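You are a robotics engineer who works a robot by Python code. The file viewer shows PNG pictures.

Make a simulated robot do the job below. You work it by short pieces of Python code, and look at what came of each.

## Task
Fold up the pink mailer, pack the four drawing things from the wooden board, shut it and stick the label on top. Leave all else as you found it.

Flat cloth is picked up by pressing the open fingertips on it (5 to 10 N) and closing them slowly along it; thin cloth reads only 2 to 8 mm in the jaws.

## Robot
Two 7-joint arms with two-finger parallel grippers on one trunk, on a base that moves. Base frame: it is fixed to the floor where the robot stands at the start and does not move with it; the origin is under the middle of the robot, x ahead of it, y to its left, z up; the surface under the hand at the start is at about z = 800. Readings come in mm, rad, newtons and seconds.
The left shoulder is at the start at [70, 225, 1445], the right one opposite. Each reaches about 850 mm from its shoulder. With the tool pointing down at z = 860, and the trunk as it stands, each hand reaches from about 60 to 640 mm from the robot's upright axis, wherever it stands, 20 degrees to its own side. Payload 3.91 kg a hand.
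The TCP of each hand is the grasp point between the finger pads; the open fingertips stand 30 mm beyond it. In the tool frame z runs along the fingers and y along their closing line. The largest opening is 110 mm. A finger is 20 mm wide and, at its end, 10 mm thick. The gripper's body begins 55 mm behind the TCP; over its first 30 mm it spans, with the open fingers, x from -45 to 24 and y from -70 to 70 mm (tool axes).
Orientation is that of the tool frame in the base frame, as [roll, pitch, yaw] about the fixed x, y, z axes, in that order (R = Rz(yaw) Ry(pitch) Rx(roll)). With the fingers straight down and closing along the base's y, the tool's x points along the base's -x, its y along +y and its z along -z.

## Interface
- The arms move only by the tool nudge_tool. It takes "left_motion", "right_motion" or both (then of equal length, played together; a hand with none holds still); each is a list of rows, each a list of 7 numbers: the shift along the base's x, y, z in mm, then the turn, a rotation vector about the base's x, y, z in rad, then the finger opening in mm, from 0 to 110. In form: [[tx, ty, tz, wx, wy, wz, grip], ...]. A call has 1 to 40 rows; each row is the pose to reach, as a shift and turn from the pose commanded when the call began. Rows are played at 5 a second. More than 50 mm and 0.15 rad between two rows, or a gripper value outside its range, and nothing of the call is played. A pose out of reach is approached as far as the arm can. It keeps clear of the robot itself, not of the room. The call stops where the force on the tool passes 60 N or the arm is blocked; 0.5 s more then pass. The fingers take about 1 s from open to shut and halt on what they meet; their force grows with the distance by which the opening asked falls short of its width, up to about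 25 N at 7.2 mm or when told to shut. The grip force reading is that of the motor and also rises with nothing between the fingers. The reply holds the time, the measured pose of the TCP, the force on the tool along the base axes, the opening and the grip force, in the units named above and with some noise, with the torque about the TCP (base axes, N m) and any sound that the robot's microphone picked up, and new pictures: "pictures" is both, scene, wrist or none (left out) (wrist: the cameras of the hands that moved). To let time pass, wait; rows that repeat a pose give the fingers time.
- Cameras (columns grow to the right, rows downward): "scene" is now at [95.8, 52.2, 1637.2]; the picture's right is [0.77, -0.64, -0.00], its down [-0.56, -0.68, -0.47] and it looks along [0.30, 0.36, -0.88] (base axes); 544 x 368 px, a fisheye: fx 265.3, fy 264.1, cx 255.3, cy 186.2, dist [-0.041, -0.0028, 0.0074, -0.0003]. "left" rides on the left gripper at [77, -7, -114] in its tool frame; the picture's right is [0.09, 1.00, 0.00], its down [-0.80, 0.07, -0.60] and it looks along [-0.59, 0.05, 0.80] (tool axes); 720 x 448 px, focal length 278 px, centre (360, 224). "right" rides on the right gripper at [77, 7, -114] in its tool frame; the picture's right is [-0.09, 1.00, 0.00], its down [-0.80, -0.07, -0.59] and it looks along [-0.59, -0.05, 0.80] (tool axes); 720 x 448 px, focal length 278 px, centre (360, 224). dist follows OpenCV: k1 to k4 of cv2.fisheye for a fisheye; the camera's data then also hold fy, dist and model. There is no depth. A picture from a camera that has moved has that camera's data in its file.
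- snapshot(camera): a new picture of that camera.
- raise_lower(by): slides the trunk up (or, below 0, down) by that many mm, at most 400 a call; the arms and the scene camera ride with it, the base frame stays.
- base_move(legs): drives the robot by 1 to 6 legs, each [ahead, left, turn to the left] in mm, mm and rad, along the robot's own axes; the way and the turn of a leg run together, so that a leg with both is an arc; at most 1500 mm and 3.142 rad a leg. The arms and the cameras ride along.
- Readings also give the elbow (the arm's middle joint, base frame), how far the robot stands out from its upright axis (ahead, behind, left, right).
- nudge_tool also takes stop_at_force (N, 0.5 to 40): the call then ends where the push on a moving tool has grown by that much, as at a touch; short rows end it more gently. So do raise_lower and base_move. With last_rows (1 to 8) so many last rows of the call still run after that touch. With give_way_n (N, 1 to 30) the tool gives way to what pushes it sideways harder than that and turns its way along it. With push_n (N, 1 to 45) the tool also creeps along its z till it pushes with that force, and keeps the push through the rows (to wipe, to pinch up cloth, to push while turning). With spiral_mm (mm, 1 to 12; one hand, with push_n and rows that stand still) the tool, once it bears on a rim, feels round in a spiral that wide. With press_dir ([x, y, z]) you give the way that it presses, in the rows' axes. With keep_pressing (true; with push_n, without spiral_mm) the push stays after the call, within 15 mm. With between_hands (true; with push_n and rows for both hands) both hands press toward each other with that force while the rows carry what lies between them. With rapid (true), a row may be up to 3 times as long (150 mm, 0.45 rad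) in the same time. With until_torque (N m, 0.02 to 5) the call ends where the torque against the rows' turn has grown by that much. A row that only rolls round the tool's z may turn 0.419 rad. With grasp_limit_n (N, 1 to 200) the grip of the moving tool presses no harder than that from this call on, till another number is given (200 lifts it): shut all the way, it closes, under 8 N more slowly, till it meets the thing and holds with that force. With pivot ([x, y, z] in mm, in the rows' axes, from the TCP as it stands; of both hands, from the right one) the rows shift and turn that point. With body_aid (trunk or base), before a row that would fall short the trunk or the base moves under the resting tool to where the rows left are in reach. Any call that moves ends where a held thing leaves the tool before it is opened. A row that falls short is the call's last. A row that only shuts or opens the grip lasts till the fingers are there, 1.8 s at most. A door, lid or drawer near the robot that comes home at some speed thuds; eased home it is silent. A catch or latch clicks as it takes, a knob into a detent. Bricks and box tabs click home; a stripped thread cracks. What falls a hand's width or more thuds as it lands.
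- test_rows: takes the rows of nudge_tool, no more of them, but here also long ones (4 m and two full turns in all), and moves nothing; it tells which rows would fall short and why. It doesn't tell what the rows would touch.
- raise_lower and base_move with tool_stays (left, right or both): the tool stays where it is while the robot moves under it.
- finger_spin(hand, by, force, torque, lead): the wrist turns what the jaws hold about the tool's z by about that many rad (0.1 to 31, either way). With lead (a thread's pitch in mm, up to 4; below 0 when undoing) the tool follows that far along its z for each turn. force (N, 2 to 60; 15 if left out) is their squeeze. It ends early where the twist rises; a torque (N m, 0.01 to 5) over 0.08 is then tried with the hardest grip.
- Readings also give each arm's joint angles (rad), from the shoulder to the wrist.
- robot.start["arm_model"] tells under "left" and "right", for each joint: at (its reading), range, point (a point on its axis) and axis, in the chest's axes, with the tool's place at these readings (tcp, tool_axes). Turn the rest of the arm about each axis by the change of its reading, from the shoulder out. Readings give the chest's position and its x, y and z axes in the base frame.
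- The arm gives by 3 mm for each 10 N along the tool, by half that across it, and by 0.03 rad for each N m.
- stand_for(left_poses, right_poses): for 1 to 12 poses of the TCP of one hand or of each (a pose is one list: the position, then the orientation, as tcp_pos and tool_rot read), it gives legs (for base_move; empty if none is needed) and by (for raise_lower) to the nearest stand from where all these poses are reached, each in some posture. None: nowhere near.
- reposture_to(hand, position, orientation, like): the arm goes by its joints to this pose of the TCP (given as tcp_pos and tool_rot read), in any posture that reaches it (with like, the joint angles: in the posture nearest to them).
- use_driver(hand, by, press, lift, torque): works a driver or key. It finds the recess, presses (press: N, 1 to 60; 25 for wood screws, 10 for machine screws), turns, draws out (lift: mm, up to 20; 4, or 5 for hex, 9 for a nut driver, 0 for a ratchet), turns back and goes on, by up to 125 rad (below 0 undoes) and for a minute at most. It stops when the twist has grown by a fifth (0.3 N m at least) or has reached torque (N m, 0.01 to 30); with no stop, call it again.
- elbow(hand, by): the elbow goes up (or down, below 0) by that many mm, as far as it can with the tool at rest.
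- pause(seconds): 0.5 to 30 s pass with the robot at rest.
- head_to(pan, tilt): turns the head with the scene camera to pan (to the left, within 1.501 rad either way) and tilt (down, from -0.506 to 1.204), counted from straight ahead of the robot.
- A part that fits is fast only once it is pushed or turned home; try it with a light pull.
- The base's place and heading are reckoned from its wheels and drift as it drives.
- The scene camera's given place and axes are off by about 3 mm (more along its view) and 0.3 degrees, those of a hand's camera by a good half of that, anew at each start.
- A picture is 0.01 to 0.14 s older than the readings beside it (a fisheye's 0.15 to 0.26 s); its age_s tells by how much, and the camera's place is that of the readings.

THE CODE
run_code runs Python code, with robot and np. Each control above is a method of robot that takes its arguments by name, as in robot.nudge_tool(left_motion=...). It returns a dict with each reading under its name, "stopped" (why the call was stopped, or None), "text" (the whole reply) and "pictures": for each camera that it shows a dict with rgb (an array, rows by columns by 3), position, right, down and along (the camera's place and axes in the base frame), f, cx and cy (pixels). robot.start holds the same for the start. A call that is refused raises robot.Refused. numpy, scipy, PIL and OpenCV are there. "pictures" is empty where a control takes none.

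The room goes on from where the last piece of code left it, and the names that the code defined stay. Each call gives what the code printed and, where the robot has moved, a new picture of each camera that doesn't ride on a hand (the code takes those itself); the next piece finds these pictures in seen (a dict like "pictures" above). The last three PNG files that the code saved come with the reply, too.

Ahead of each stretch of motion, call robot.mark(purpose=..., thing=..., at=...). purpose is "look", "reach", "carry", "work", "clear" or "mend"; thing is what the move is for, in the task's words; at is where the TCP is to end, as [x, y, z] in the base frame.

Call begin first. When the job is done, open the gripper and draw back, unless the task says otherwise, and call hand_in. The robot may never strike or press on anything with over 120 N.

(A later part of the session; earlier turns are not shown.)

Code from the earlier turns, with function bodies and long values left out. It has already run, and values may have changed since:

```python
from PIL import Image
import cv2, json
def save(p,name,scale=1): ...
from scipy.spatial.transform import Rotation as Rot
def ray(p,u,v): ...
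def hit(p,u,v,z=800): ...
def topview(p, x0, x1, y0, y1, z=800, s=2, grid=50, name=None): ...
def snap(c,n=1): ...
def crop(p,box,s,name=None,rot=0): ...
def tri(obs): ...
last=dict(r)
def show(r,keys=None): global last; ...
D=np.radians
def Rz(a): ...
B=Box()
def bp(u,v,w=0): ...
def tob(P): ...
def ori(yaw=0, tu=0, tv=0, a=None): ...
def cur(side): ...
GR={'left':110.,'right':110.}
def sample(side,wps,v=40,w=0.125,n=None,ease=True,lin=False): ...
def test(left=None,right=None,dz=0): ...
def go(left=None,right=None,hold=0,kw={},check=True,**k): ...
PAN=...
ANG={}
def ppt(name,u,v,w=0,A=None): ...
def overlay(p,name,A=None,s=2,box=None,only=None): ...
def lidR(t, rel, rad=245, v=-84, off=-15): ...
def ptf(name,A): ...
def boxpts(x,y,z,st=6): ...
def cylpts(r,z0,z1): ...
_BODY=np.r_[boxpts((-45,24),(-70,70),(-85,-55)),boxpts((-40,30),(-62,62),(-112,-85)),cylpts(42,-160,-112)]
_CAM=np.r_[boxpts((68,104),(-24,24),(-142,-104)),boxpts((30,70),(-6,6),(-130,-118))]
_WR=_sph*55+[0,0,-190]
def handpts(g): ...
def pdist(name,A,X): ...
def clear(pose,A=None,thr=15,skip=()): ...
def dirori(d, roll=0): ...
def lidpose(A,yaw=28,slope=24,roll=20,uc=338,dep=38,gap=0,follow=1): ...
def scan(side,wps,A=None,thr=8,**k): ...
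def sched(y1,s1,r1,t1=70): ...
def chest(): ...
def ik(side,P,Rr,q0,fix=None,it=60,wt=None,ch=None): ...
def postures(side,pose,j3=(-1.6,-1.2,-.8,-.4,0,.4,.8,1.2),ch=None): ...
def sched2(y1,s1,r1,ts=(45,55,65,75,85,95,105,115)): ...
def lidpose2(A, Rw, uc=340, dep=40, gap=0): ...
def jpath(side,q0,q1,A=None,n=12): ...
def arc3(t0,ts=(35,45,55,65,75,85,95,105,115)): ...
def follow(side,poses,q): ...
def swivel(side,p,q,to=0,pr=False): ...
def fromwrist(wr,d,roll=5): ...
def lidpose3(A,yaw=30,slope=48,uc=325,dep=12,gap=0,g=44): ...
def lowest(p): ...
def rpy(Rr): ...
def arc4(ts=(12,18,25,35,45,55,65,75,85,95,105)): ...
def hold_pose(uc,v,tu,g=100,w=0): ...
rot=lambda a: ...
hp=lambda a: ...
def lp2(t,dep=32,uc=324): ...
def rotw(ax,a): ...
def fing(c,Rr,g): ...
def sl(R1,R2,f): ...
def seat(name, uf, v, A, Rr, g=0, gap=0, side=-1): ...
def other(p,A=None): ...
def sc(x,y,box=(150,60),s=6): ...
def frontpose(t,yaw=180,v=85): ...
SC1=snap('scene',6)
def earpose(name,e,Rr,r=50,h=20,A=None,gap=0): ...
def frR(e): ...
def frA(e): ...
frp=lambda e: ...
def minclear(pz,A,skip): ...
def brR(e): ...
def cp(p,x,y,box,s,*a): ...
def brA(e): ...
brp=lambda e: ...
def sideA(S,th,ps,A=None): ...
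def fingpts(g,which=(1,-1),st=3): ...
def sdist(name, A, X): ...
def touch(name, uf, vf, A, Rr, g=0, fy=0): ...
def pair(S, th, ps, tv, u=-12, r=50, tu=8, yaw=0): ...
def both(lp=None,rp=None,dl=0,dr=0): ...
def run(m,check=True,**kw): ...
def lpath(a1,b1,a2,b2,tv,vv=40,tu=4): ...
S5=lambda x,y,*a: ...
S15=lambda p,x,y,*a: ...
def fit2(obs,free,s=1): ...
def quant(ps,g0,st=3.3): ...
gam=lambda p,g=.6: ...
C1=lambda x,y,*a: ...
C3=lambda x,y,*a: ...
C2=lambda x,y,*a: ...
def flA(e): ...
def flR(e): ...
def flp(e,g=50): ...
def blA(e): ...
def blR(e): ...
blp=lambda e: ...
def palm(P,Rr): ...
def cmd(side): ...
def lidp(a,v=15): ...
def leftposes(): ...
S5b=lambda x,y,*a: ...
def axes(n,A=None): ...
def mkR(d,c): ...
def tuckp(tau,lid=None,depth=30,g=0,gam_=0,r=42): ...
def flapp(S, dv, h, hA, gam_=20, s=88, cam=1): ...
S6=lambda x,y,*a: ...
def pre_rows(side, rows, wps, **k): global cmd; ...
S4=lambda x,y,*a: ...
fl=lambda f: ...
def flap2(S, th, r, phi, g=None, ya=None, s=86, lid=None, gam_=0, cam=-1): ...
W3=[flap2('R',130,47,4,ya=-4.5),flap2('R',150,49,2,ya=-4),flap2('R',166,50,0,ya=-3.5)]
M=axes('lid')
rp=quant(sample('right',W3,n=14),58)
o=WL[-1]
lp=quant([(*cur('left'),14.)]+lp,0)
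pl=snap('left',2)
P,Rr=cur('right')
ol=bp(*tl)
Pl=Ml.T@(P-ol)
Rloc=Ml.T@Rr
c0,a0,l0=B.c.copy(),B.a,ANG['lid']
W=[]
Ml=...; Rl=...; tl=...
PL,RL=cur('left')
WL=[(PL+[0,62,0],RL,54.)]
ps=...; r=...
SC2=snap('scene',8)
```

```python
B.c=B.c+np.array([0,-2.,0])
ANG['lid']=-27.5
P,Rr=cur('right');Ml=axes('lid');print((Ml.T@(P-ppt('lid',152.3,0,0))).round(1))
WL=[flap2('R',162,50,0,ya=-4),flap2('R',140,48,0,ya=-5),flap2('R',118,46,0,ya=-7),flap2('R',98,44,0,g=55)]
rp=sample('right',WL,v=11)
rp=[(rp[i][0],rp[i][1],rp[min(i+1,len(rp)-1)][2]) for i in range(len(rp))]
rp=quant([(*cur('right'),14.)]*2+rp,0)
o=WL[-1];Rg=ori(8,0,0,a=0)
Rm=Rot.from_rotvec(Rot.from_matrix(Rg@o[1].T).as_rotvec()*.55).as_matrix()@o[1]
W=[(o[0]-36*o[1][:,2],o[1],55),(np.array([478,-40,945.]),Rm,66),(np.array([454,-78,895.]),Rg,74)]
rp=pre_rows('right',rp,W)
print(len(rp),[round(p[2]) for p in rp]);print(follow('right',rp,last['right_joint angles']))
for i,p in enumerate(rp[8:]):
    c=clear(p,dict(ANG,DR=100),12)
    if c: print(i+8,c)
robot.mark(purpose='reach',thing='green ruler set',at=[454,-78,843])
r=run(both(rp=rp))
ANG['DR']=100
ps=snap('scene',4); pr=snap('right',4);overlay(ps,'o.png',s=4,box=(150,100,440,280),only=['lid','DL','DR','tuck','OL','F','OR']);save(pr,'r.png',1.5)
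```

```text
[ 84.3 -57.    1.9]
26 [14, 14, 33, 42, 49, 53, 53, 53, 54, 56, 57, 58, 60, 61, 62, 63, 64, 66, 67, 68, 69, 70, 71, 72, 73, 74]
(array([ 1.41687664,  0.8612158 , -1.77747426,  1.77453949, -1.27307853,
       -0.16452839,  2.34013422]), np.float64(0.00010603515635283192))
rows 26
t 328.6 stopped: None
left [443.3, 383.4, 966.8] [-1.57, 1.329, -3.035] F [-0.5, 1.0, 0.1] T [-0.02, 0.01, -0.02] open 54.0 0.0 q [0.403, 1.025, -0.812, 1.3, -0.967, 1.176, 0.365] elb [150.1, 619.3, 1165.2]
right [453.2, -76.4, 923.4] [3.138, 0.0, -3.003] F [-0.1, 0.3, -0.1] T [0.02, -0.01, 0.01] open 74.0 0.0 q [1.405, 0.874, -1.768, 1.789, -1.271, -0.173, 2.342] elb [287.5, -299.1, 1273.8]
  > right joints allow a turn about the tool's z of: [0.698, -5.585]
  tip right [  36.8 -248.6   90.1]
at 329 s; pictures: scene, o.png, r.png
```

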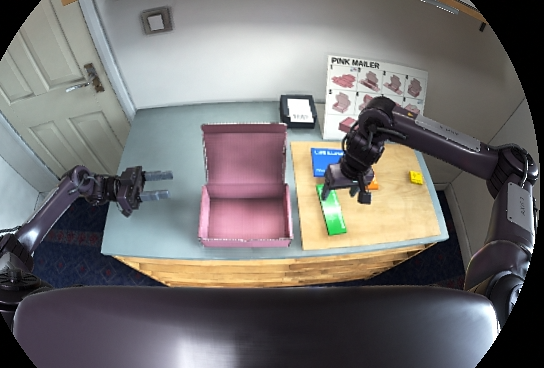

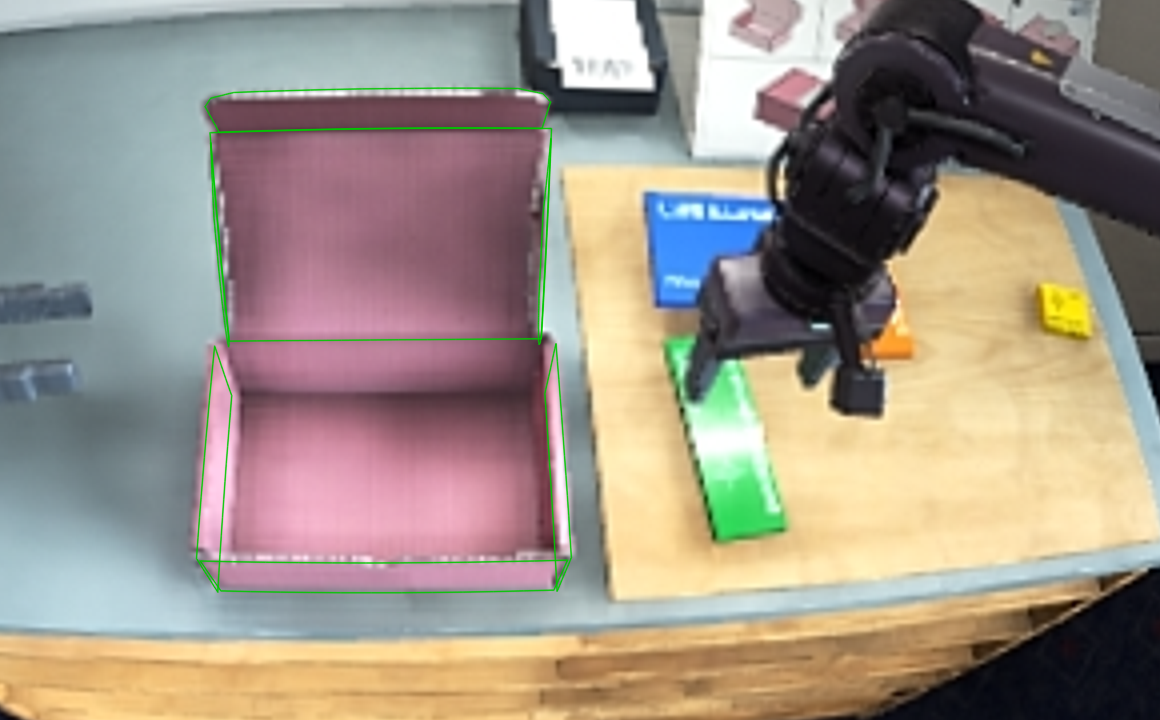

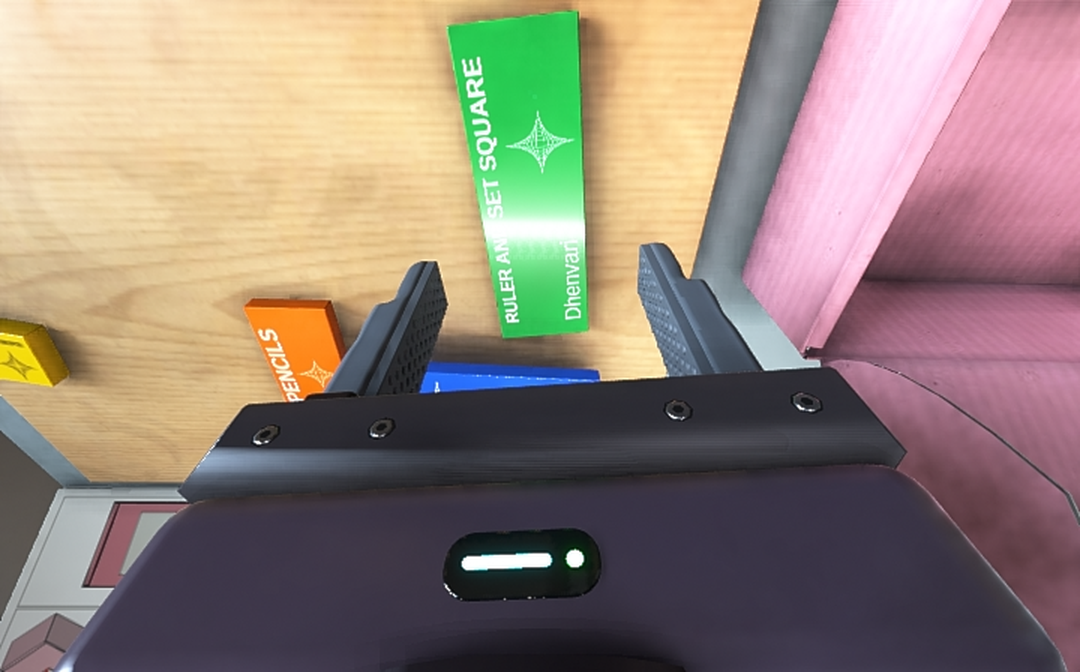

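```python
PR1=snap('right',6);SC3=snap('scene',10)
def mosaic(p,pts,r=14,s=10,name='m.png'):
    ims=[]
    for (x,y) in pts:
        x=int(round(x));y=int(round(y));im=np.pad(p['rgb'],((r,r),(r,r),(0,0)))[y:y+2*r,x:x+2*r]
        im=np.ascontiguousarray(np.array(Image.fromarray(im).resize((2*r*s,2*r*s),Image.BICUBIC)))
        for k in range(-r,r):
            if (x+k)%5==0: c=int((k+r+.5)*s);cv2.line(im,(c,0),(c,8),(255,0,0),1);cv2.putText(im,str(x+k),(c-12,20),0,.36,(255,0,0),1)
            if (y+k)%5==0: c=int((k+r+.5)*s);cv2.line(im,(0,c),(8,c),(255,0,0),1);cv2.putText(im,str(y+k),(9,c+4),0,.36,(255,0,0),1)
        ims.append(im)
    while len(ims)%4: ims.append(ims[0]*0)
    Image.fromarray(np.vstack([np.hstack(ims[i:i+4]) for i in range(0,len(ims),4)])).save(name)
mosaic(PR1,[(298,17),(385,8),(392,220),(335,225),(164,201),(220,201),(399,249),(285,245),(25,217),(42,250),(35,256),(14,250)],name='m1.png')
mosaic(SC3,[(328,235),(346,232),(316,185),(311,148),(314,176),(378,188),(409,172),(422,183)],r=10,s=14,name='m2.png')
```

```text
at 329 s; pictures: m1.png, m2.png
```

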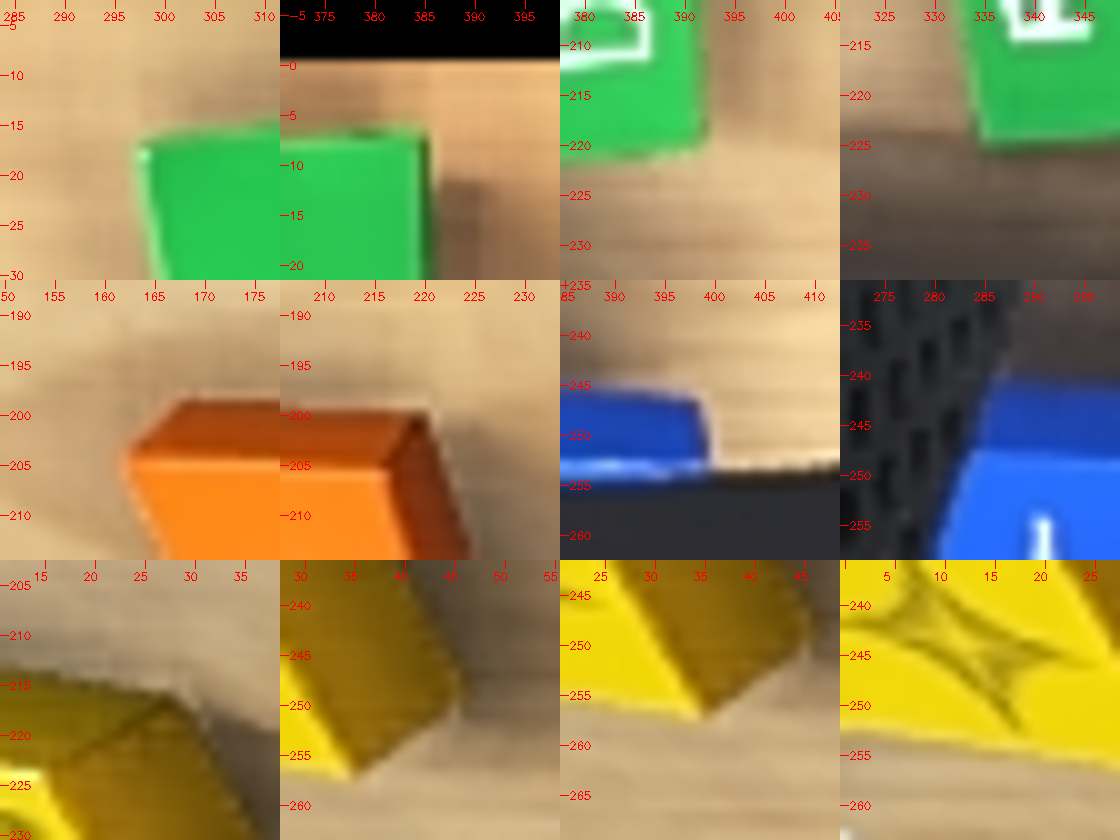

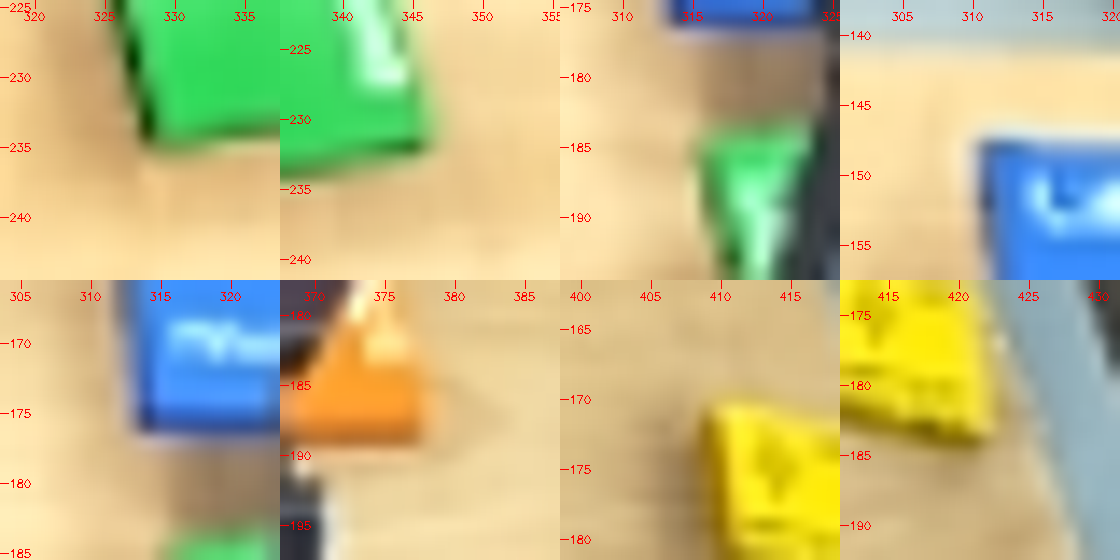

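```python
print('ruler NR',tri([(PR1,297.4,16.6),(SC3,346.3,231.4)]))
print('ruler NL',tri([(PR1,384.6,7.2),(SC3,328.8,233.9)]))
print('ruler FL',tri([(PR1,392.2,220.2),(SC3,316.2,184.7)]))
print('book NL top',tri([(PR1,399.6,253.2),(SC3,314.6,174.5)]))
print('book NL bot',tri([(PR1,398.2,246.3),(SC3,313.4,176.5)]))
print('orange NR top',tri([(PR1,161.8,204.3),(SC3,377.9,187.6)]))
print('orange NR bot',tri([(PR1,168,198.5),(SC3,376.3,189.2)]))
print('yellow FL top',tri([(PR1,35,257.2),(SC3,410.2,170.4)]))
print('yellow NL top',tri([(PR1,15,223.5),(SC3,411.0,180.0)]))
for z in (815,820,825):
    print(z,[hit(PR1,*q,z)[:2].round(1) for q in [(297.4,16.6),(384.6,7.2),(392.2,220.2),(334.8,225.4)]])
def vert(p,bot,top,zb):
    X=hit(p,*bot,zb);d=ray(p,*top);o=p['position'];t=((X-o)[:2]@d[:2])/(d[:2]@d[:2]);return X.round(1),round(float((o+t*d)[2]-zb),1)
for zb in (806,810):
    print('orange',vert(PR1,(168,198.5),(161.8,204.3),zb),vert(PR1,(220.2,199.7),(216,205.5),zb))
    print('yellow',vert(PR1,(27.5,216.2),(15,223.5),zb),vert(PR1,(46,250),(35,257.2),zb))
# board edge
print([hit(PR1,x/1.5,y/1.5,z).round(1) for z in (806,810) for x,y in ((758,5),(695,255))],[hit(SC3,150+x/4,100+y/4,z).round(1) for z in (806,810) for x,y in ((612,598),(565,170))])
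```

```text
ruler NR (array([ 377.5, -119.8,  809.4]), [1.3, 1.3])
ruler NL (array([370. , -63.5, 813.5]), [1.1, 1.1])
ruler FL (array([531.4, -40. , 817.2]), [1.4, 1.4])
book NL top (array([552.8, -32.7, 841.4]), [1.1, 1.1])
book NL bot (array([554.8, -31.9, 828. ]), [1.9, 1.9])
orange NR top (array([ 503.7, -233.2,  848.5]), [0.3, 0.3])
orange NR bot (array([ 497.4, -225.5,  849.5]), [0.2, 0.2])
yellow FL top (array([ 584.8, -397.7,  831.5]), [0.9, 0.9])
yellow NL top (array([ 542.3, -386.4,  833.3]), [0.6, 0.6])
815 [array([ 376.9, -120. ]), array([369.3, -64.4]), array([534.6, -39.8]), array([543.7, -96.6])]
820 [array([ 376.9, -119.1]), array([369.5, -64.7]), array([531.1, -40.7]), array([540. , -96.2])]
825 [array([ 376.8, -118.2]), array([369.6, -65.1]), array([527.5, -41.6]), array([536.2, -95.8])]
orange (array([ 525.5, -258.8,  806. ]), 10.5) (array([ 524.5, -208.6,  806. ]), 10.3)
yellow (array([ 553.6, -408.1,  806. ]), 12.6) (array([ 599.8, -417.5,  806. ]), 12.2)
orange (array([ 523. , -255.7,  810. ]), 10.3) (array([ 522. , -206.4,  810. ]), 10.1)
yellow (array([ 550.6, -402.4,  810. ]), 12.4) (array([ 595.9, -411.8,  810. ]), 12.0)
[array([363.1,  15.3, 806. ]), array([482. ,  19.8, 806. ]), array([363.3,  13.6, 810. ]), array([480.1,  18.1, 810. ])] [array([328.9,  13.6, 806. ]), array([703. ,  25.4, 806. ]), array([327.8,  14.4, 810. ]), array([699.7,  26.1, 810. ])]
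at 329 s; pictures: none, as the robot has not moved
```

```python
Rg=ori(8.2,0,0,a=0);G=np.array([456,-80.,0])
robot.mark(purpose='reach',thing='green ruler set',at=[456,-80,840])
r=go(right=[(G+[0,0,819],Rg,70)],v=30)
P,Rr=cur('right');print(P)
rows=[(G+[0,0,z],Rg,70.) for z in np.arange(816,801,-2.)]
r=run(both(rp=rows),stop_at_force=3)
print(cur('right')[0])
pr=snap('right',2);save(pr,'r.png',1.5)
```

```text
rows 4
t 330.3 stopped: None
left [443.4, 383.5, 966.7] [-1.572, 1.329, -3.037] F [-0.1, 0.4, -0.3] T [-0.01, 0.0, 0.01] open 54.0 0.1 q [0.41, 1.021, -0.824, 1.292, -0.965, 1.18, 0.358] elb [152.6, 615.1, 1165.4]
right [459.0, -80.7, 848.2] [-3.141, 0.0, -2.999] F [0.1, -0.7, 0.3] T [0.0, -0.01, -0.02] open 70.2 0.1 q [1.272, 0.794, -1.834, 1.611, -1.096, -0.229, 2.227] elb [293.6, -282.4, 1240.3]
  > right joints allow a turn about the tool's z of: [0.873, -5.411]
  tip right [  42.6 -253.1   14.9]
[459.00252666 -80.71759916 818.20000527]
rows 8
t 332.4 stopped: stopped in row 8 (right hand): the force on the tool changed by as much as was asked; the commanded pose now lies on the row's line, as far along as the tool got
left [443.5, 383.3, 966.7] [-1.568, 1.33, -3.036] F [-0.5, -0.4, 0.5] T [-0.03, 0.0, 0.0] open 54.0 0.1 q [0.41, 1.019, -0.824, 1.292, -0.967, 1.18, 0.358] elb [152.6, 615.1, 1165.4]
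right [453.2, -79.8, 838.6] [-3.141, 0.0, -2.999] F [0.1, -0.2, 0.1] T [0.0, 0.03, 0.02] open 70.2 0.1 q [1.25, 0.794, -1.84, 1.602, -1.072, -0.241, 2.217] elb [293.1, -280.7, 1240.5]
  > right joints allow a turn about the tool's z of: [0.873, -5.411]
  > stopped in row 8 (right hand): the force on the tool changed by as much as was asked; the commanded pose now lies on the row's line, as far along as the tool got
  tip right [  36.8 -252.1    5.3]
[453.20252666 -79.81759916 808.60000527]
at 332 s; pictures: scene, r.png
```

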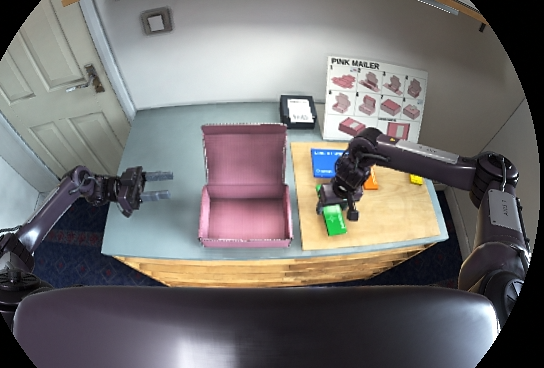

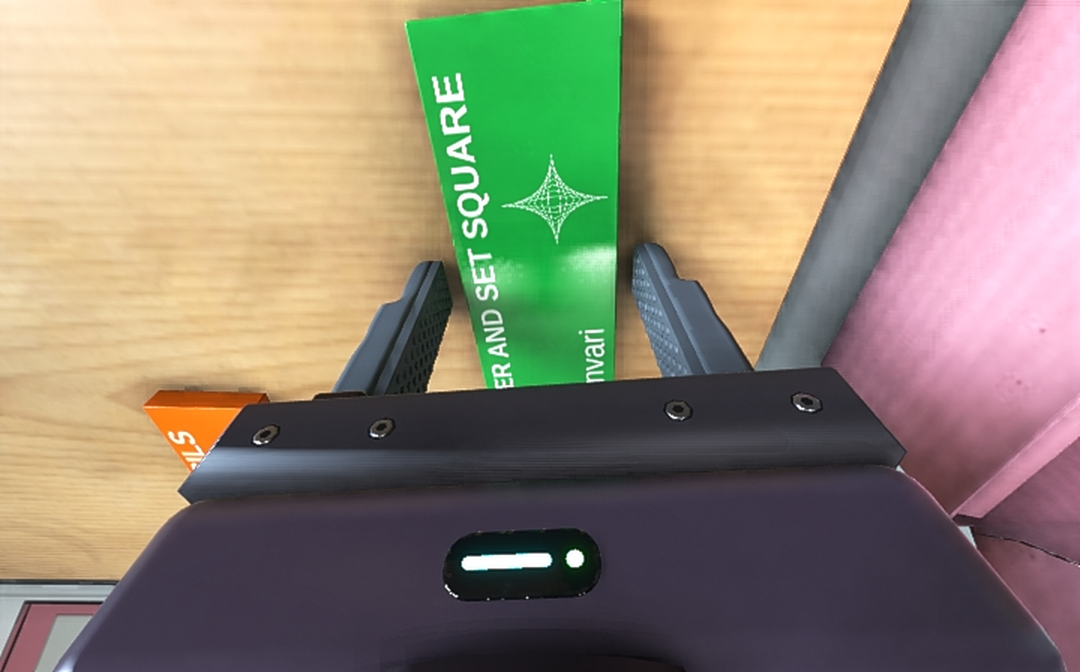

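```python
PR2=snap('right',6)
mosaic(PR2,[(271,14),(412,5),(97,270),(176,262),(108,262),(128,260),(160,260),(170,270)],name='m1.png')
# box pose check with the hand picture taken on the way in
overlay(PR1,'r.png',s=1.5,only=['base','Bk','OR','IR','SR','lid','DR'])
print(hit(PR2,271,14,814),hit(PR1,297.4,16.6,814))
```

```text
[ 375.90829046 -119.88530869  814.        ] [ 376.88968702 -120.17241124  814.        ]
at 332 s; pictures: m1.png, r.png
```

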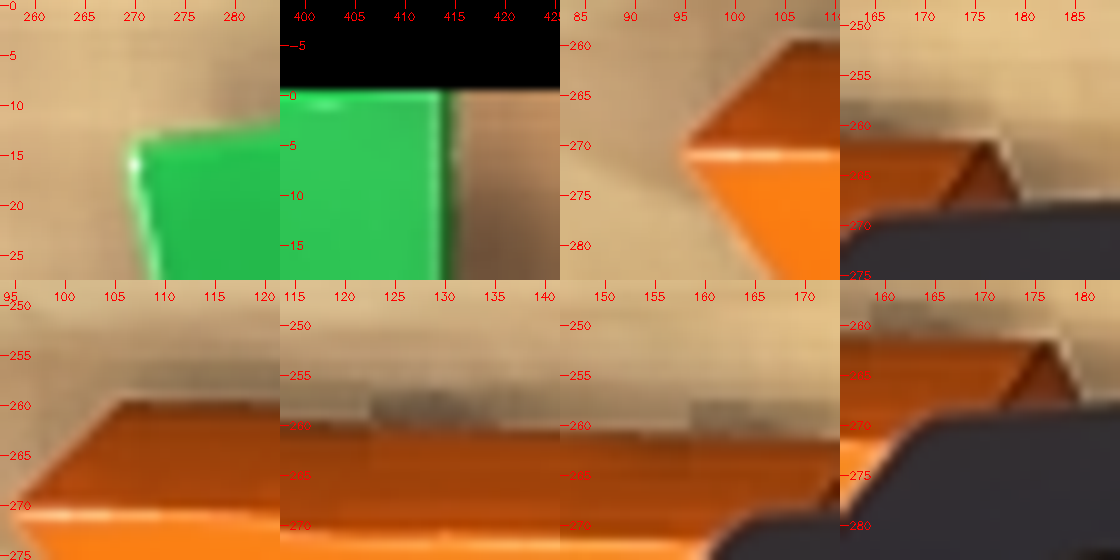

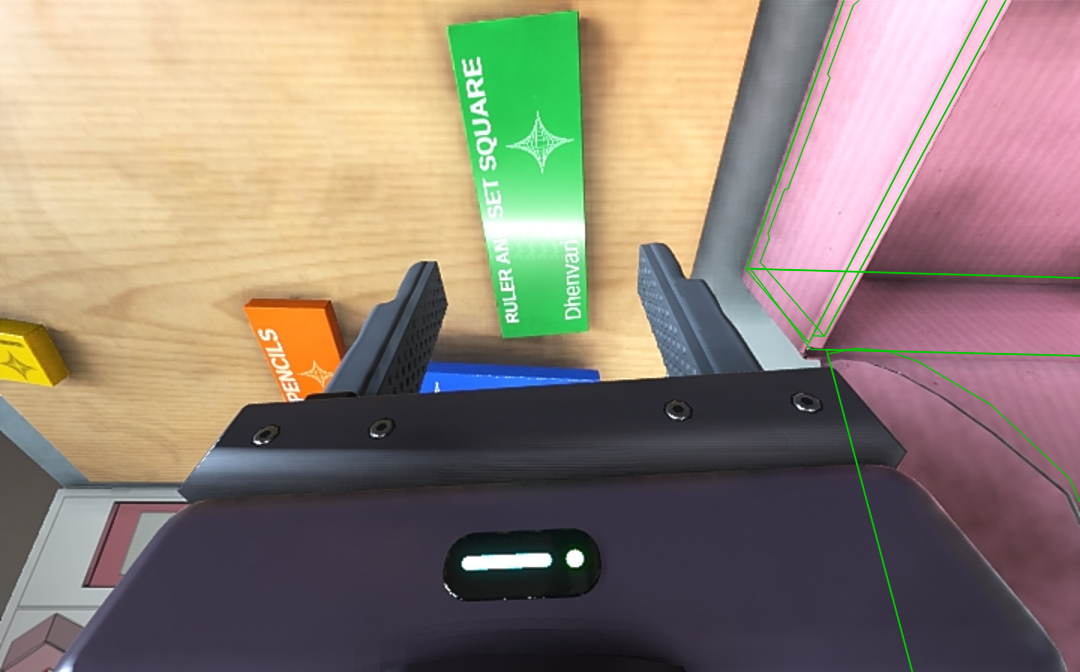

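```python
print('ruler',tri([(PR1,297.4,16.6),(PR2,269.4,13.4)]))
print('orange NR top',tri([(PR1,161.8,204.3),(PR2,94.7,270.3)]),'bot',tri([(PR1,168,198.5),(PR2,105.3,259.5)]),'NL bot',tri([(PR1,220.2,199.7),(PR2,176.5,261.3)]))
B.c=B.c+Rz(B.a)@np.array([2.,0.5,0])
P0,R0g=cur('right')
Rp=ori(90,7,0)
# the set's middle lies 2.8 mm ahead of the fingers (toward +x), which becomes +v after the turn
W=[(P0+[0,0,30],R0g,0,20),(np.array([440,-40,905.]),ori(25,0,0),0),(bp(0,-60,112),ori(78,4,0),0),(bp(10,-2,90),Rp,0),(bp(23,-2,30),Rp,0,22),(bp(24,-2,8),Rp,0,10)]
for i in range(len(W)): print(follow('right',W[:i+1],last['right_joint angles'])[0].round(2))
print(test(right=W));scan('right',W,thr=10)
def heldpts(L,Wd,z0,z1,ox=0):
    return boxpts((-L/2+ox,L/2+ox),(-Wd/2,Wd/2),(z0,z1),5)
def scanheld(pp,X,thr=10):
    for i,p in enumerate(pp):
        Q=X@p[1].T+p[0];o={n:round(float(pdist(n,ANG,Q)),1) for n in PAN if not n.startswith('slot')}
        o={k:v for k,v in o.items() if v<thr}
        if o: print(' held',i+1,tob(p[0]).round(),o)
scanheld(sample('right',W),heldpts(167,56,-8,2,-3),12)
```

```text
ruler (array([ 376.3, -119.5,  817.7]), [0.6, 0.6])
orange NR top (array([ 522.3, -255.4,  821. ]), [0.3, 0.3]) bot (array([ 522. , -255.2,  811. ]), [0.4, 0.4]) NL bot (array([ 521.6, -206.5,  810.3]), [0.3, 0.3])
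[ 1.3   0.81 -1.81  1.66 -1.15 -0.22  2.26]
[ 1.43  0.78 -1.78  1.83 -1.3  -0.17  2.16]
[ 1.48  0.34 -1.82  1.8  -1.3  -0.21  1.65]
[ 1.46  0.13 -1.87  1.63 -1.25 -0.25  1.48]
[ 1.36  0.09 -1.95  1.46 -1.12 -0.29  1.36]
[ 1.32  0.07 -1.98  1.4  -1.08 -0.29  1.33]
every row is in reach
  row 12 [   2. -106.  111.] {'body-DR': 1.8}
  row 21 [24. -2. 11.] {'fing-base': 9.6}
  row 22 [24. -2.  8.] {'fing-base': 6.8}
 held 8 [  14. -178.  107.] {'DR': 0.0}
 held 9 [  10. -161.  108.] {'DR': 0.0}
 held 10 [   7. -144.  110.] {'DR': 0.0}
 held 11 [   4. -125.  111.] {'DR': 4.8}
 held 21 [24. -2. 11.] {'base': 5.4}
 held 22 [24. -2.  8.] {'base': 2.6}
at 332 s; pictures: scene
```

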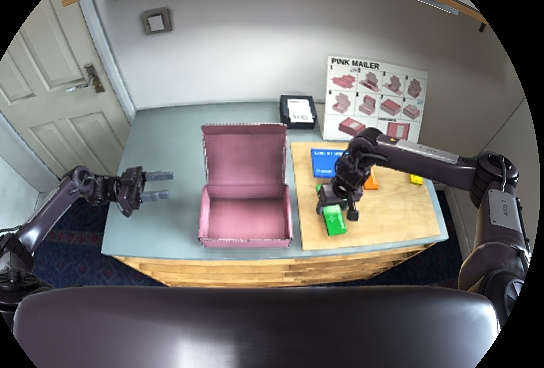

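```python
W=[(P0+[-3,0,30],R0g,0,20),(bp(-5,-225,88),ori(38,0,0),0),(bp(-26,-140,103),ori(76,2,0),0),(bp(-20,-45,100),ori(90,5,0),0),(bp(8,-2,82),Rp,0),(bp(20,-2,45),Rp,0,22)]
for i in range(len(W)): print(follow('right',W[:i+1],last['right_joint angles'])[0].round(2))
t=test(right=W);print(t);scan('right',W,thr=12)
g0=GR['right'];GR['right']=0.
pp=sample('right',W);GR['right']=g0
scanheld(pp,heldpts(167,56,-9,1,-3),14)
ok=all(min([99]+[pdist(n,ANG,heldpts(167,56,-9,1,-3)@p[1].T+p[0]) for n in PAN if not n.startswith('slot')])>9 for p in pp)
if ok and 'every' in t:
    robot.mark(purpose='reach',thing='green ruler set',at=list(map(float,P0+[0,0,30])))
    r=run(both(rp=[(P0,R0g,0.)]*3),grasp_limit_n=18)
    if 50<last['right_opening']<60:
        robot.mark(purpose='carry',thing='green ruler set',at=list(map(float,bp(20,-2,36))))
        r=run(both(rp=pp))
    ps=snap('scene',3); pr=snap('right',3);overlay(ps,'o.png',s=4,box=(150,100,440,280),only=['lid','DL','DR','tuck','OL','F','OR']);overlay(pr,'r.png',s=1.5,only=['base','Bk','F','IR','IL','lid'])
```

```text
[ 1.3   0.82 -1.81  1.67 -1.15 -0.23  2.26]
[ 1.42  0.85 -1.83  1.91 -1.25 -0.22  1.94]
[ 1.47  0.62 -1.86  1.98 -1.28 -0.25  1.58]
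[ 1.46  0.29 -1.85  1.82 -1.29 -0.27  1.51]
[ 1.43  0.13 -1.86  1.62 -1.25 -0.28  1.47]
[ 1.37  0.11 -1.92  1.5  -1.17 -0.29  1.38]
every row is in reach
rows 3
t 334.7 stopped: None
left [443.3, 383.6, 966.7] [-1.569, 1.33, -3.036] F [0.5, 0.6, 0.1] T [0.0, 0.02, 0.0] open 54.0 0.1 q [0.41, 1.019, -0.824, 1.292, -0.965, 1.18, 0.358] elb [152.6, 615.1, 1165.4]
right [454.4, -79.1, 837.0] [-3.138, -0.002, -2.997] F [0.8, 0.7, 1.8] T [0.02, -0.01, 0.0] open 54.9 14.2 q [1.248, 0.787, -1.838, 1.593, -1.077, -0.241, 2.217] elb [294.3, -276.3, 1238.7]
  > right joints allow a turn about the tool's z of: [0.873, -5.411]
  tip right [  36.  -252.     3.7]
rows 20
t 339.8 stopped: None
left [443.9, 383.6, 966.5] [-1.567, 1.33, -3.038] F [-0.1, -0.2, 0.0] T [-0.01, -0.03, 0.02] open 54.0 0.1 q [0.4, 1.025, -0.806, 1.306, -0.965, 1.173, 0.367] elb [153.2, 617.7, 1161.6]
right [429.3, 168.4, 880.3] [-3.019, 0.0, -1.553] F [0.8, -0.3, -0.2] T [0.01, -0.02, -0.01] open 54.9 14.3 q [1.405, 0.122, -1.943, 1.55, -1.154, -0.279, 1.414] elb [377.7, -97.4, 1254.9]
  > right joints allow a turn about the tool's z of: [1.745, -4.887]
  tip right [18.9 -4.  47.2]
at 340 s; pictures: scene, o.png, r.png
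```

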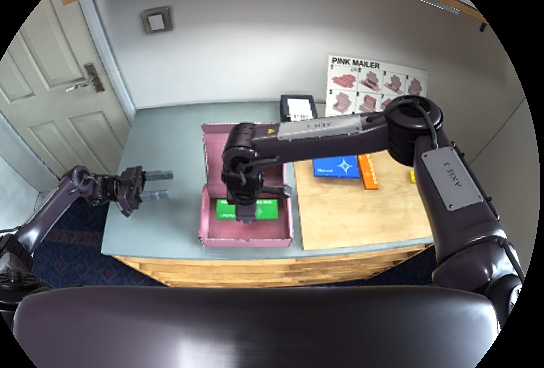

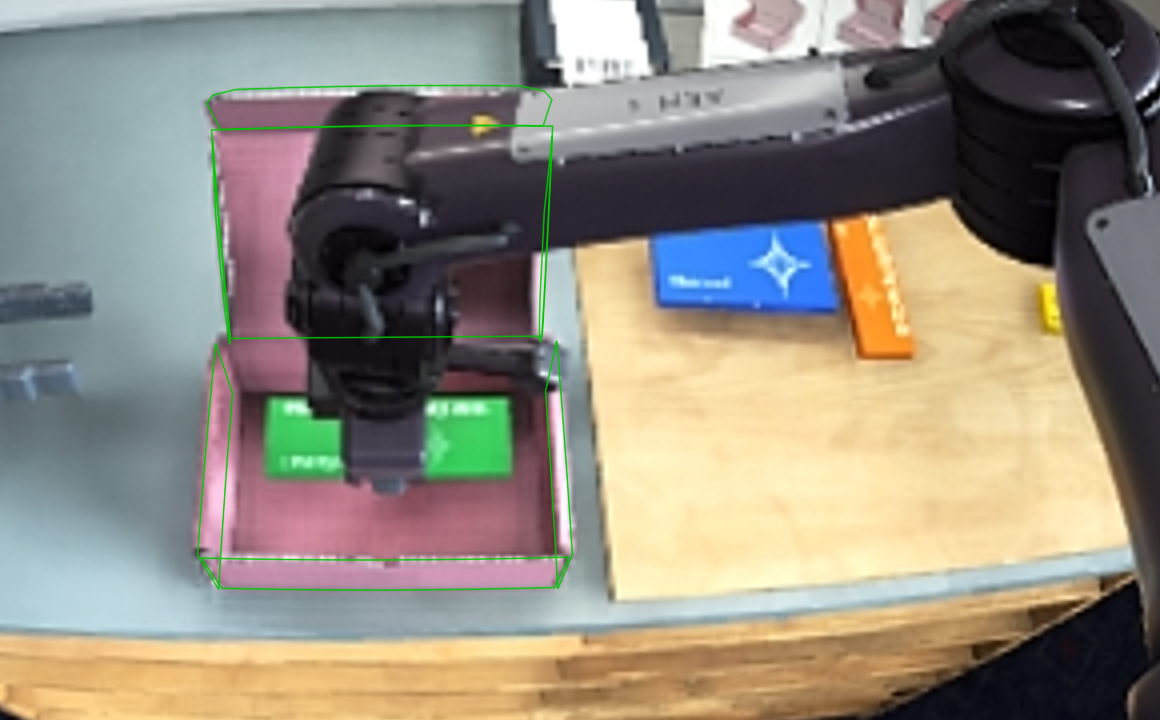

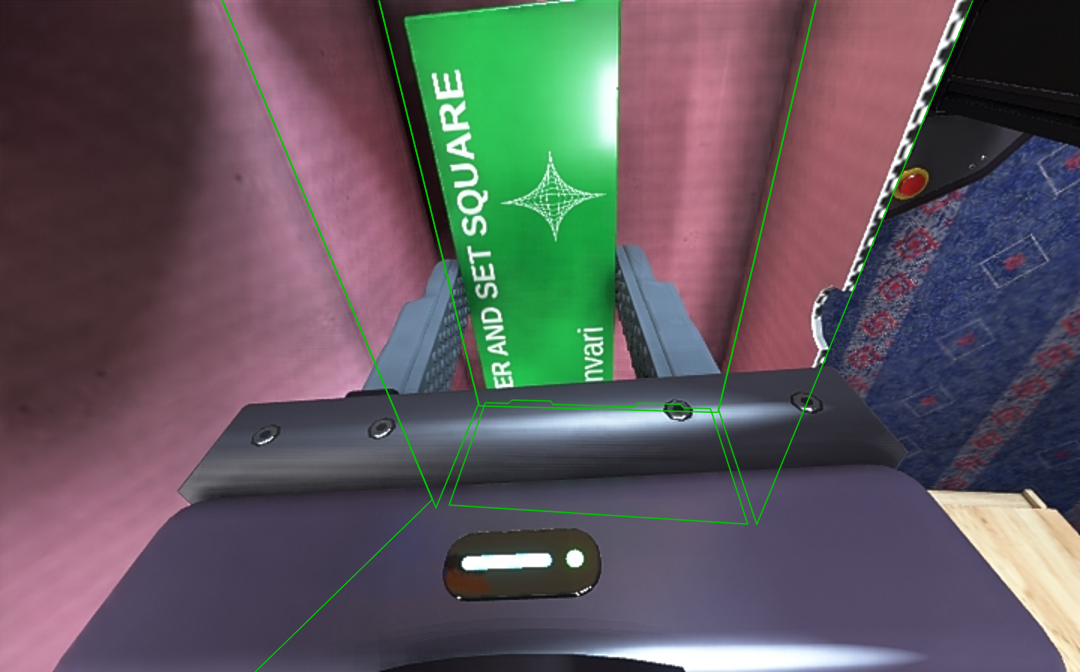

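```python
SC4=snap('scene',8)
print('book right end',hit(SC4,359.0-.4,177-1.8,841).round(1),hit(SC4,356.7-.4,156,841).round(1),'left',hit(SC4,314.6,174.5,841).round(1),hit(SC3,311.6,147.2,841).round(1))
print('pencils',[hit(SC4,150+x/4-.5,100+y/4-.5,819).round(1) for x,y in ((863,353),(913,353),(836,220),(880,217))])
Rp5=ori(90,5,0)
W=[(bp(24,-3,20),ori(90,6,0),0,16),(bp(25,-3,5),Rp5,0,8)]
robot.mark(purpose='carry',thing='green ruler set',at=list(map(float,bp(22,-3,35))))
r=go(right=W)
if r and abs(last['right_contact_force'][2])<8:
    P1,R1=cur('right');Rg=ori(1,0,0,a=0)
    rows=[(P1,R1,63.)]*2
    W=[(bp(19,-3,45),Rp5,63,25),(bp(3,-12,92),ori(90,3,0),63),(bp(-20,-100,104),ori(84,0,0),63),(bp(10,-220,108),ori(52,0,0),63),(np.array([565,-195,895.]),ori(12,0,0,a=0),62),(np.array([608,-230,868.]),Rg,62)]
    rows=pre_rows('right',rows,W,v=45)
    bad=[(i,clear(p,ANG,8)) for i,p in enumerate(rows[4:]) if clear(p,ANG,8)];print(len(rows),bad)
    if not bad:
        robot.mark(purpose='reach',thing='orange pencils',at=[612,-230,840])
        r=run(both(rp=rows))
ps=snap('scene',3); pr=snap('right',4);overlay(ps,'o.png',s=4,box=(150,100,440,280),only=['lid','DL','DR','tuck','OL','F','OR']);save(pr,'r.png',1.5)
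```

```text
book right end [ 552.4 -176.7  841. ] [ 627.6 -184.5  841. ] left [551.9 -31.  841. ] [657.  -34.5 841. ]
pencils [array([ 519.5, -201.8,  819. ]), array([ 519.8, -248.4,  819. ]), array([ 651. , -205.4,  819. ]), array([ 656.7, -250.1,  819. ])]
rows 5
t 341.2 stopped: None
left [443.8, 383.6, 966.4] [-1.567, 1.33, -3.036] F [0.8, -0.7, -0.2] T [0.0, 0.0, -0.01] open 54.0 0.1 q [0.405, 1.021, -0.817, 1.297, -0.965, 1.176, 0.361] elb [150.9, 617.1, 1165.9]
right [437.6, 170.4, 836.4] [-3.057, 0.001, -1.552] F [1.0, 0.2, -0.4] T [0.03, 0.02, -0.01] open 54.9 14.5 q [1.33, 0.073, -1.997, 1.389, -1.068, -0.246, 1.316] elb [370.0, -84.1, 1234.6]
  > right joints allow a turn about the tool's z of: [2.094, -4.712]
  tip right [26.1 -2.1  3.2]
21 []
rows 21
t 346.9 stopped: None
left [442.3, 383.9, 966.0] [-1.569, 1.332, -3.04] F [-0.1, 0.0, -0.4] T [-0.02, -0.02, 0.03] open 54.0 0.2 q [0.4, 1.025, -0.808, 1.304, -0.967, 1.176, 0.365] elb [151.6, 617.9, 1164.6]
right [608.1, -230.0, 899.8] [-3.141, 0.002, -3.12] F [0.2, 0.2, -0.1] T [-0.01, -0.01, 0.01] open 62.6 0.0 q [1.405, 0.627, -1.862, 0.792, -1.189, 0.171, 1.778] elb [331.5, -237.6, 1262.7]
  > right joints allow a turn about the tool's z of: [1.396, -5.236]
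  tip right [ 187.1 -405.5   66.5]
at 347 s; pictures: scene, o.png, r.png
```

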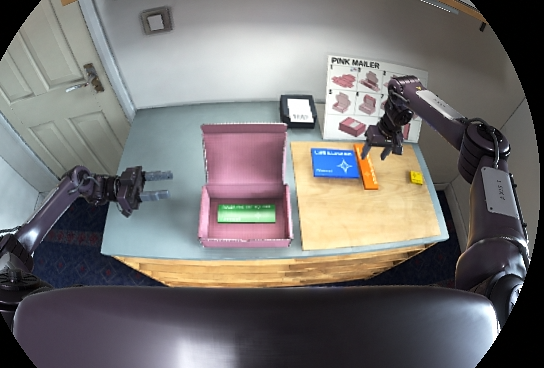

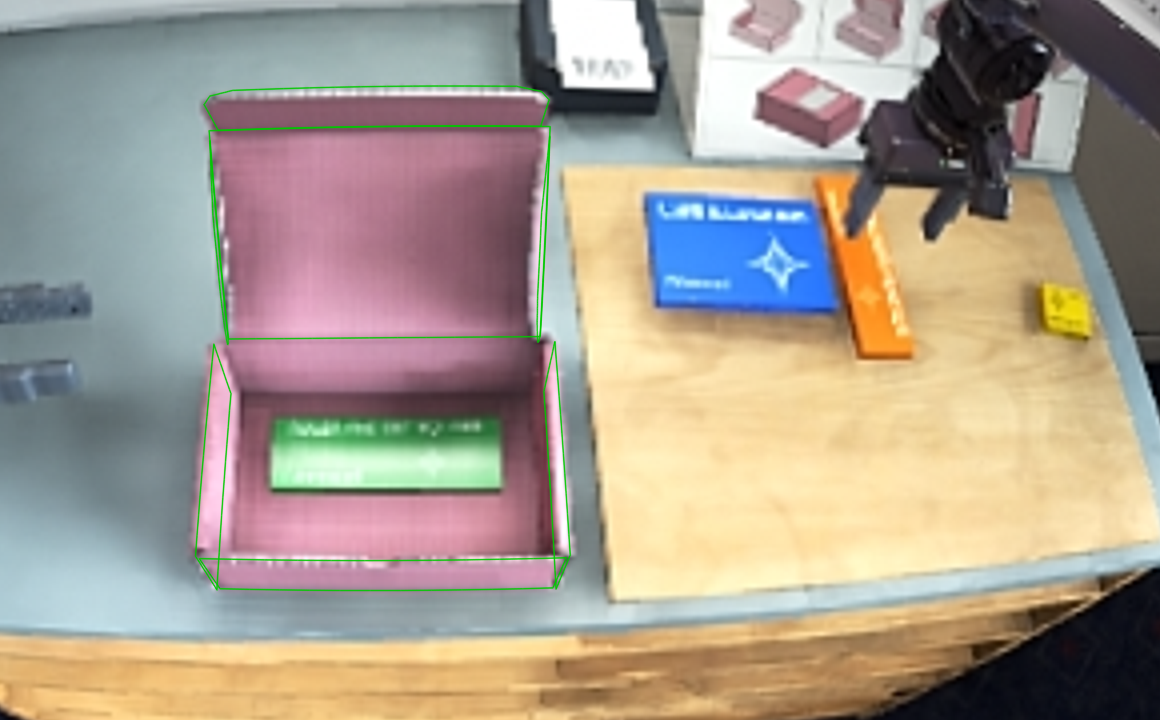

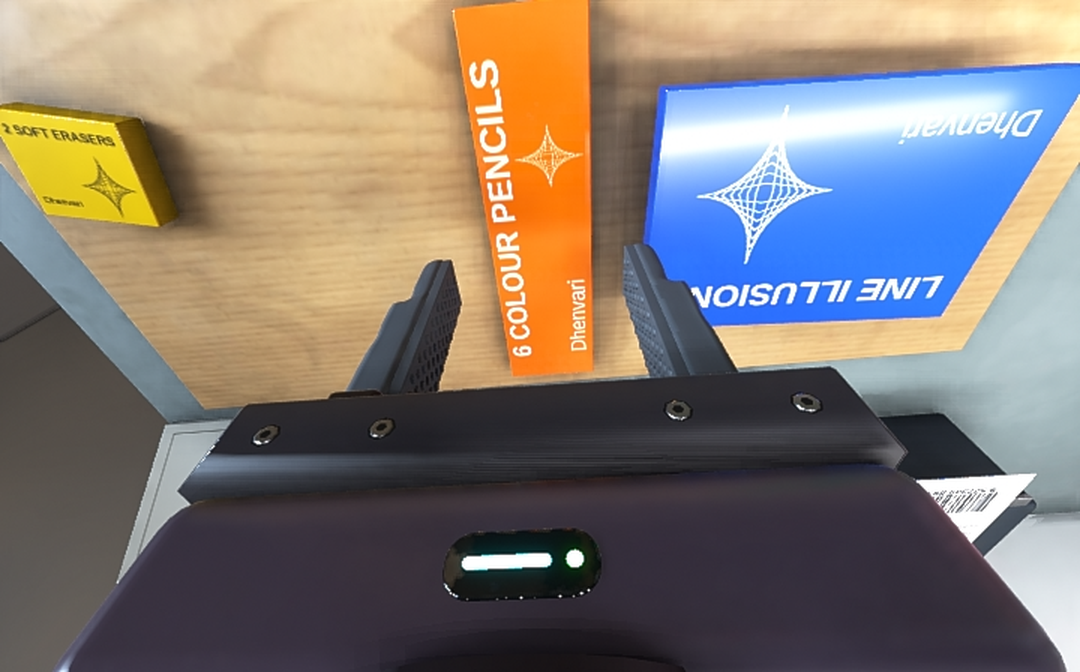

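```python
PR3=snap('right',8);SC5=snap('scene',10)
mosaic(PR3,[(302,7),(392,3),(395,248),(341,250),(443,59),(710,44),(627,211),(476,217),(88,79),(108,151),(30,143),(5,70)],name='m1.png')
mosaic(SC5,[(218,204),(275,204),(275,222),(218,222),(359,177),(353,150),(311,148),(314,176)],r=10,s=14,name='m2.png')
```

```text
at 347 s; pictures: m1.png, m2.png
```

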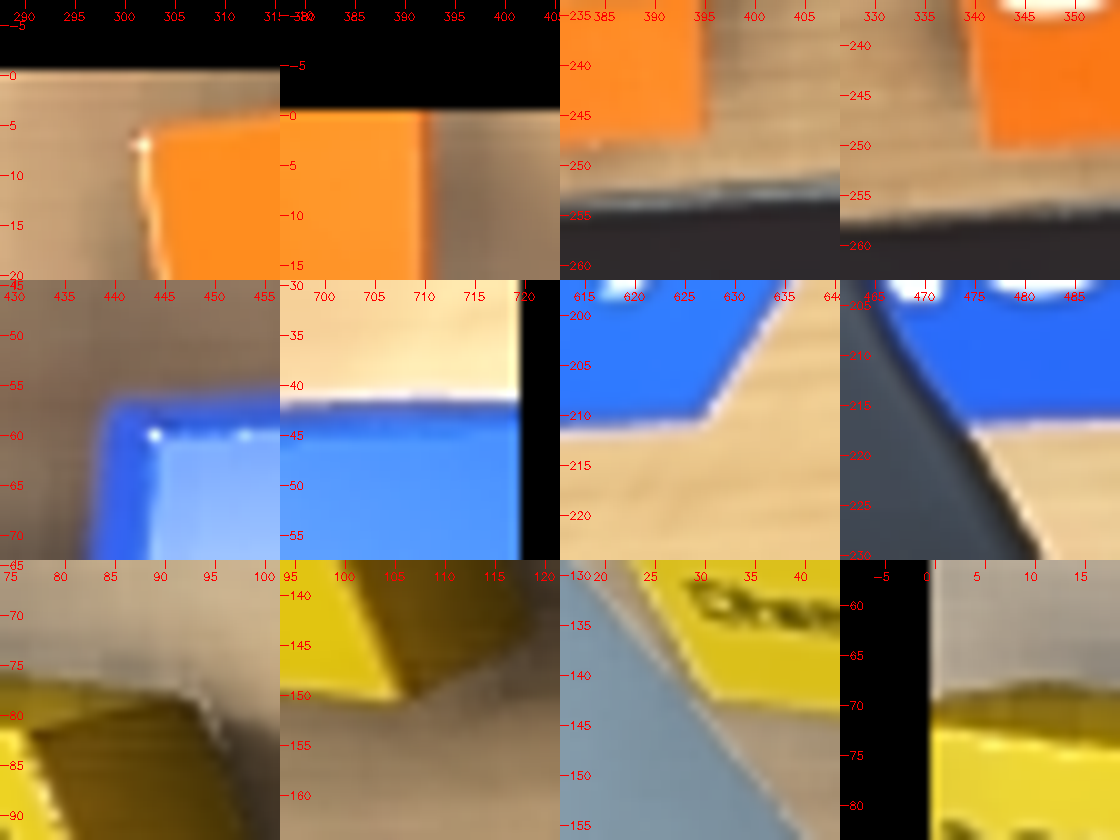

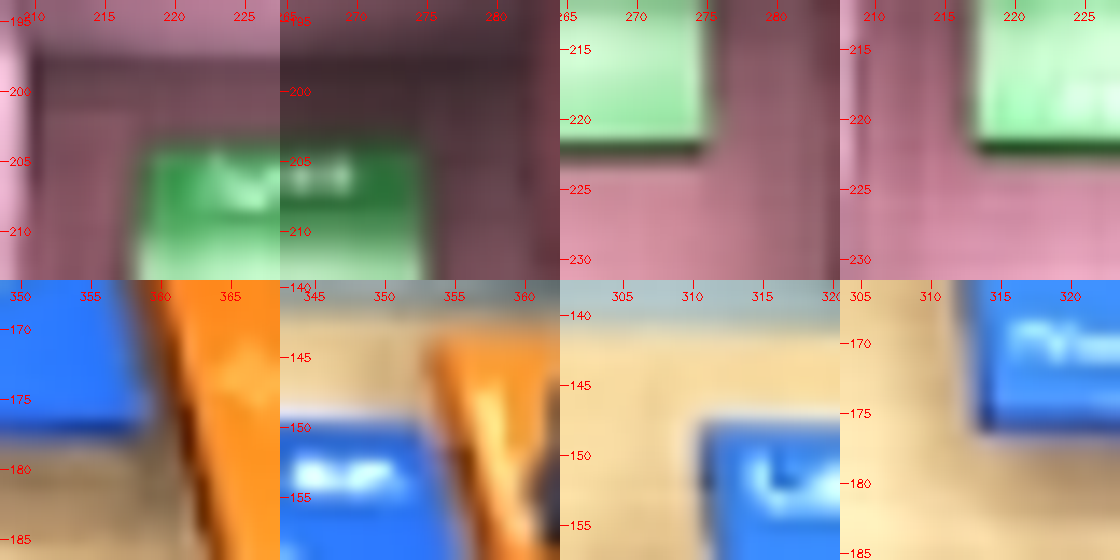

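```python
print('pencils NR',tri([(PR1,161.8,204.3),(PR2,94.7,270.3),(PR3,301.3,5.6)]))
print([hit(PR3,*q,819).round(1) for q in [(301.3,5.6),(391.8,0),(395.3,247.3),(341.3,250.4)]])
print('book FL',tri([(PR3,627.2,210.4),(SC5,311.4,147.6)]),'NR',tri([(PR3,443.6,59.7),(SC5,359.3,176)]))
# near top edge of the book seen in PR1 and PR3
for z in (836,840,844,848):
    a=[hit(PR3,*q,z)[:2].round(1) for q in [(443.6,59.7),(718,44.3),(627.2,210.4),(475,217)]]
    b=[hit(PR1,*q,z)[:2].round(1) for q in [(399.6,253.2),(284,247.7)]]
    print(z,a,b)
print('eraser NL top',tri([(PR1,15,223.5),(PR3,76.5,82)]),'FL top',tri([(PR1,35,257.2),(PR3,106,150.4)]),'NL bot',tri([(PR1,27.5,216.2),(PR3,92.8,78.6)]))
print([hit(PR3,*q,821).round(1) for q in [(76.5,82),(106,150.4),(30.8,142.6),(0,72.2)]])
print('ruler in box',[tob(hit(SC5,*q,812)).round(1) for q in [(218,204),(274.5,204),(275,221.7),(217.3,221.7)]], tob(hit(SC5,210.5,197.5,803.3)).round(1),tob(hit(SC5,282,197.5,803.3)).round(1))
```

```text
pencils NR (array([ 522.2, -255.8,  820.9]), [0.6, 0.1, 0.7])
[array([ 521.7, -256.7,  819. ]), array([ 522.7, -206.8,  819. ]), array([ 702.9, -203.7,  819. ]), array([ 703.2, -254.3,  819. ])]
book FL (array([657.2, -33.9, 840.9]), [1.3, 1.3]) NR (array([ 550.7, -180.6,  839.2]), [0.0, 0.0])
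836 [array([ 551.2, -179.7]), array([554.1, -32.6]), array([662.5, -27.5]), array([ 660.6, -143.5])] [array([559.1, -31.7]), array([ 557.2, -144.1])]
840 [array([ 550.7, -180.7]), array([553.6, -36.9]), array([659.5, -32. ]), array([ 657.7, -145.3])] [array([555.4, -32.6]), array([ 553.6, -142.8])]
844 [array([ 550.2, -181.7]), array([553. , -41.2]), array([656.5, -36.4]), array([ 654.7, -147.1])] [array([551.8, -33.6]), array([ 550. , -141.6])]
848 [array([ 549.7, -182.8]), array([552.5, -45.5]), array([653.5, -40.8]), array([ 651.8, -149. ])] [array([548.2, -34.5]), array([ 546.5, -140.3])]
eraser NL top (array([ 549.2, -401. ,  823.9]), [0.5, 0.5]) FL top (array([ 592.3, -408.4,  825. ]), [0.6, 0.6]) NL bot (array([ 549.3, -400.6,  811.6]), [0.3, 0.3])
[array([ 549.3, -404.2,  821. ]), array([ 593.4, -413. ,  821. ]), array([ 584.2, -462.7,  821. ]), array([ 540.9, -447.4,  821. ])]
ruler in box [array([52.6, 82.1,  8.7]), array([ 51.4, -82.8,   8.7]), array([ -4.4, -82. ,   8.7]), array([-3.6, 81.3,  8.7])] [ 78.6 107.6   0. ] [  77. -107.    0.]
at 347 s; pictures: none, as the robot has not moved
```

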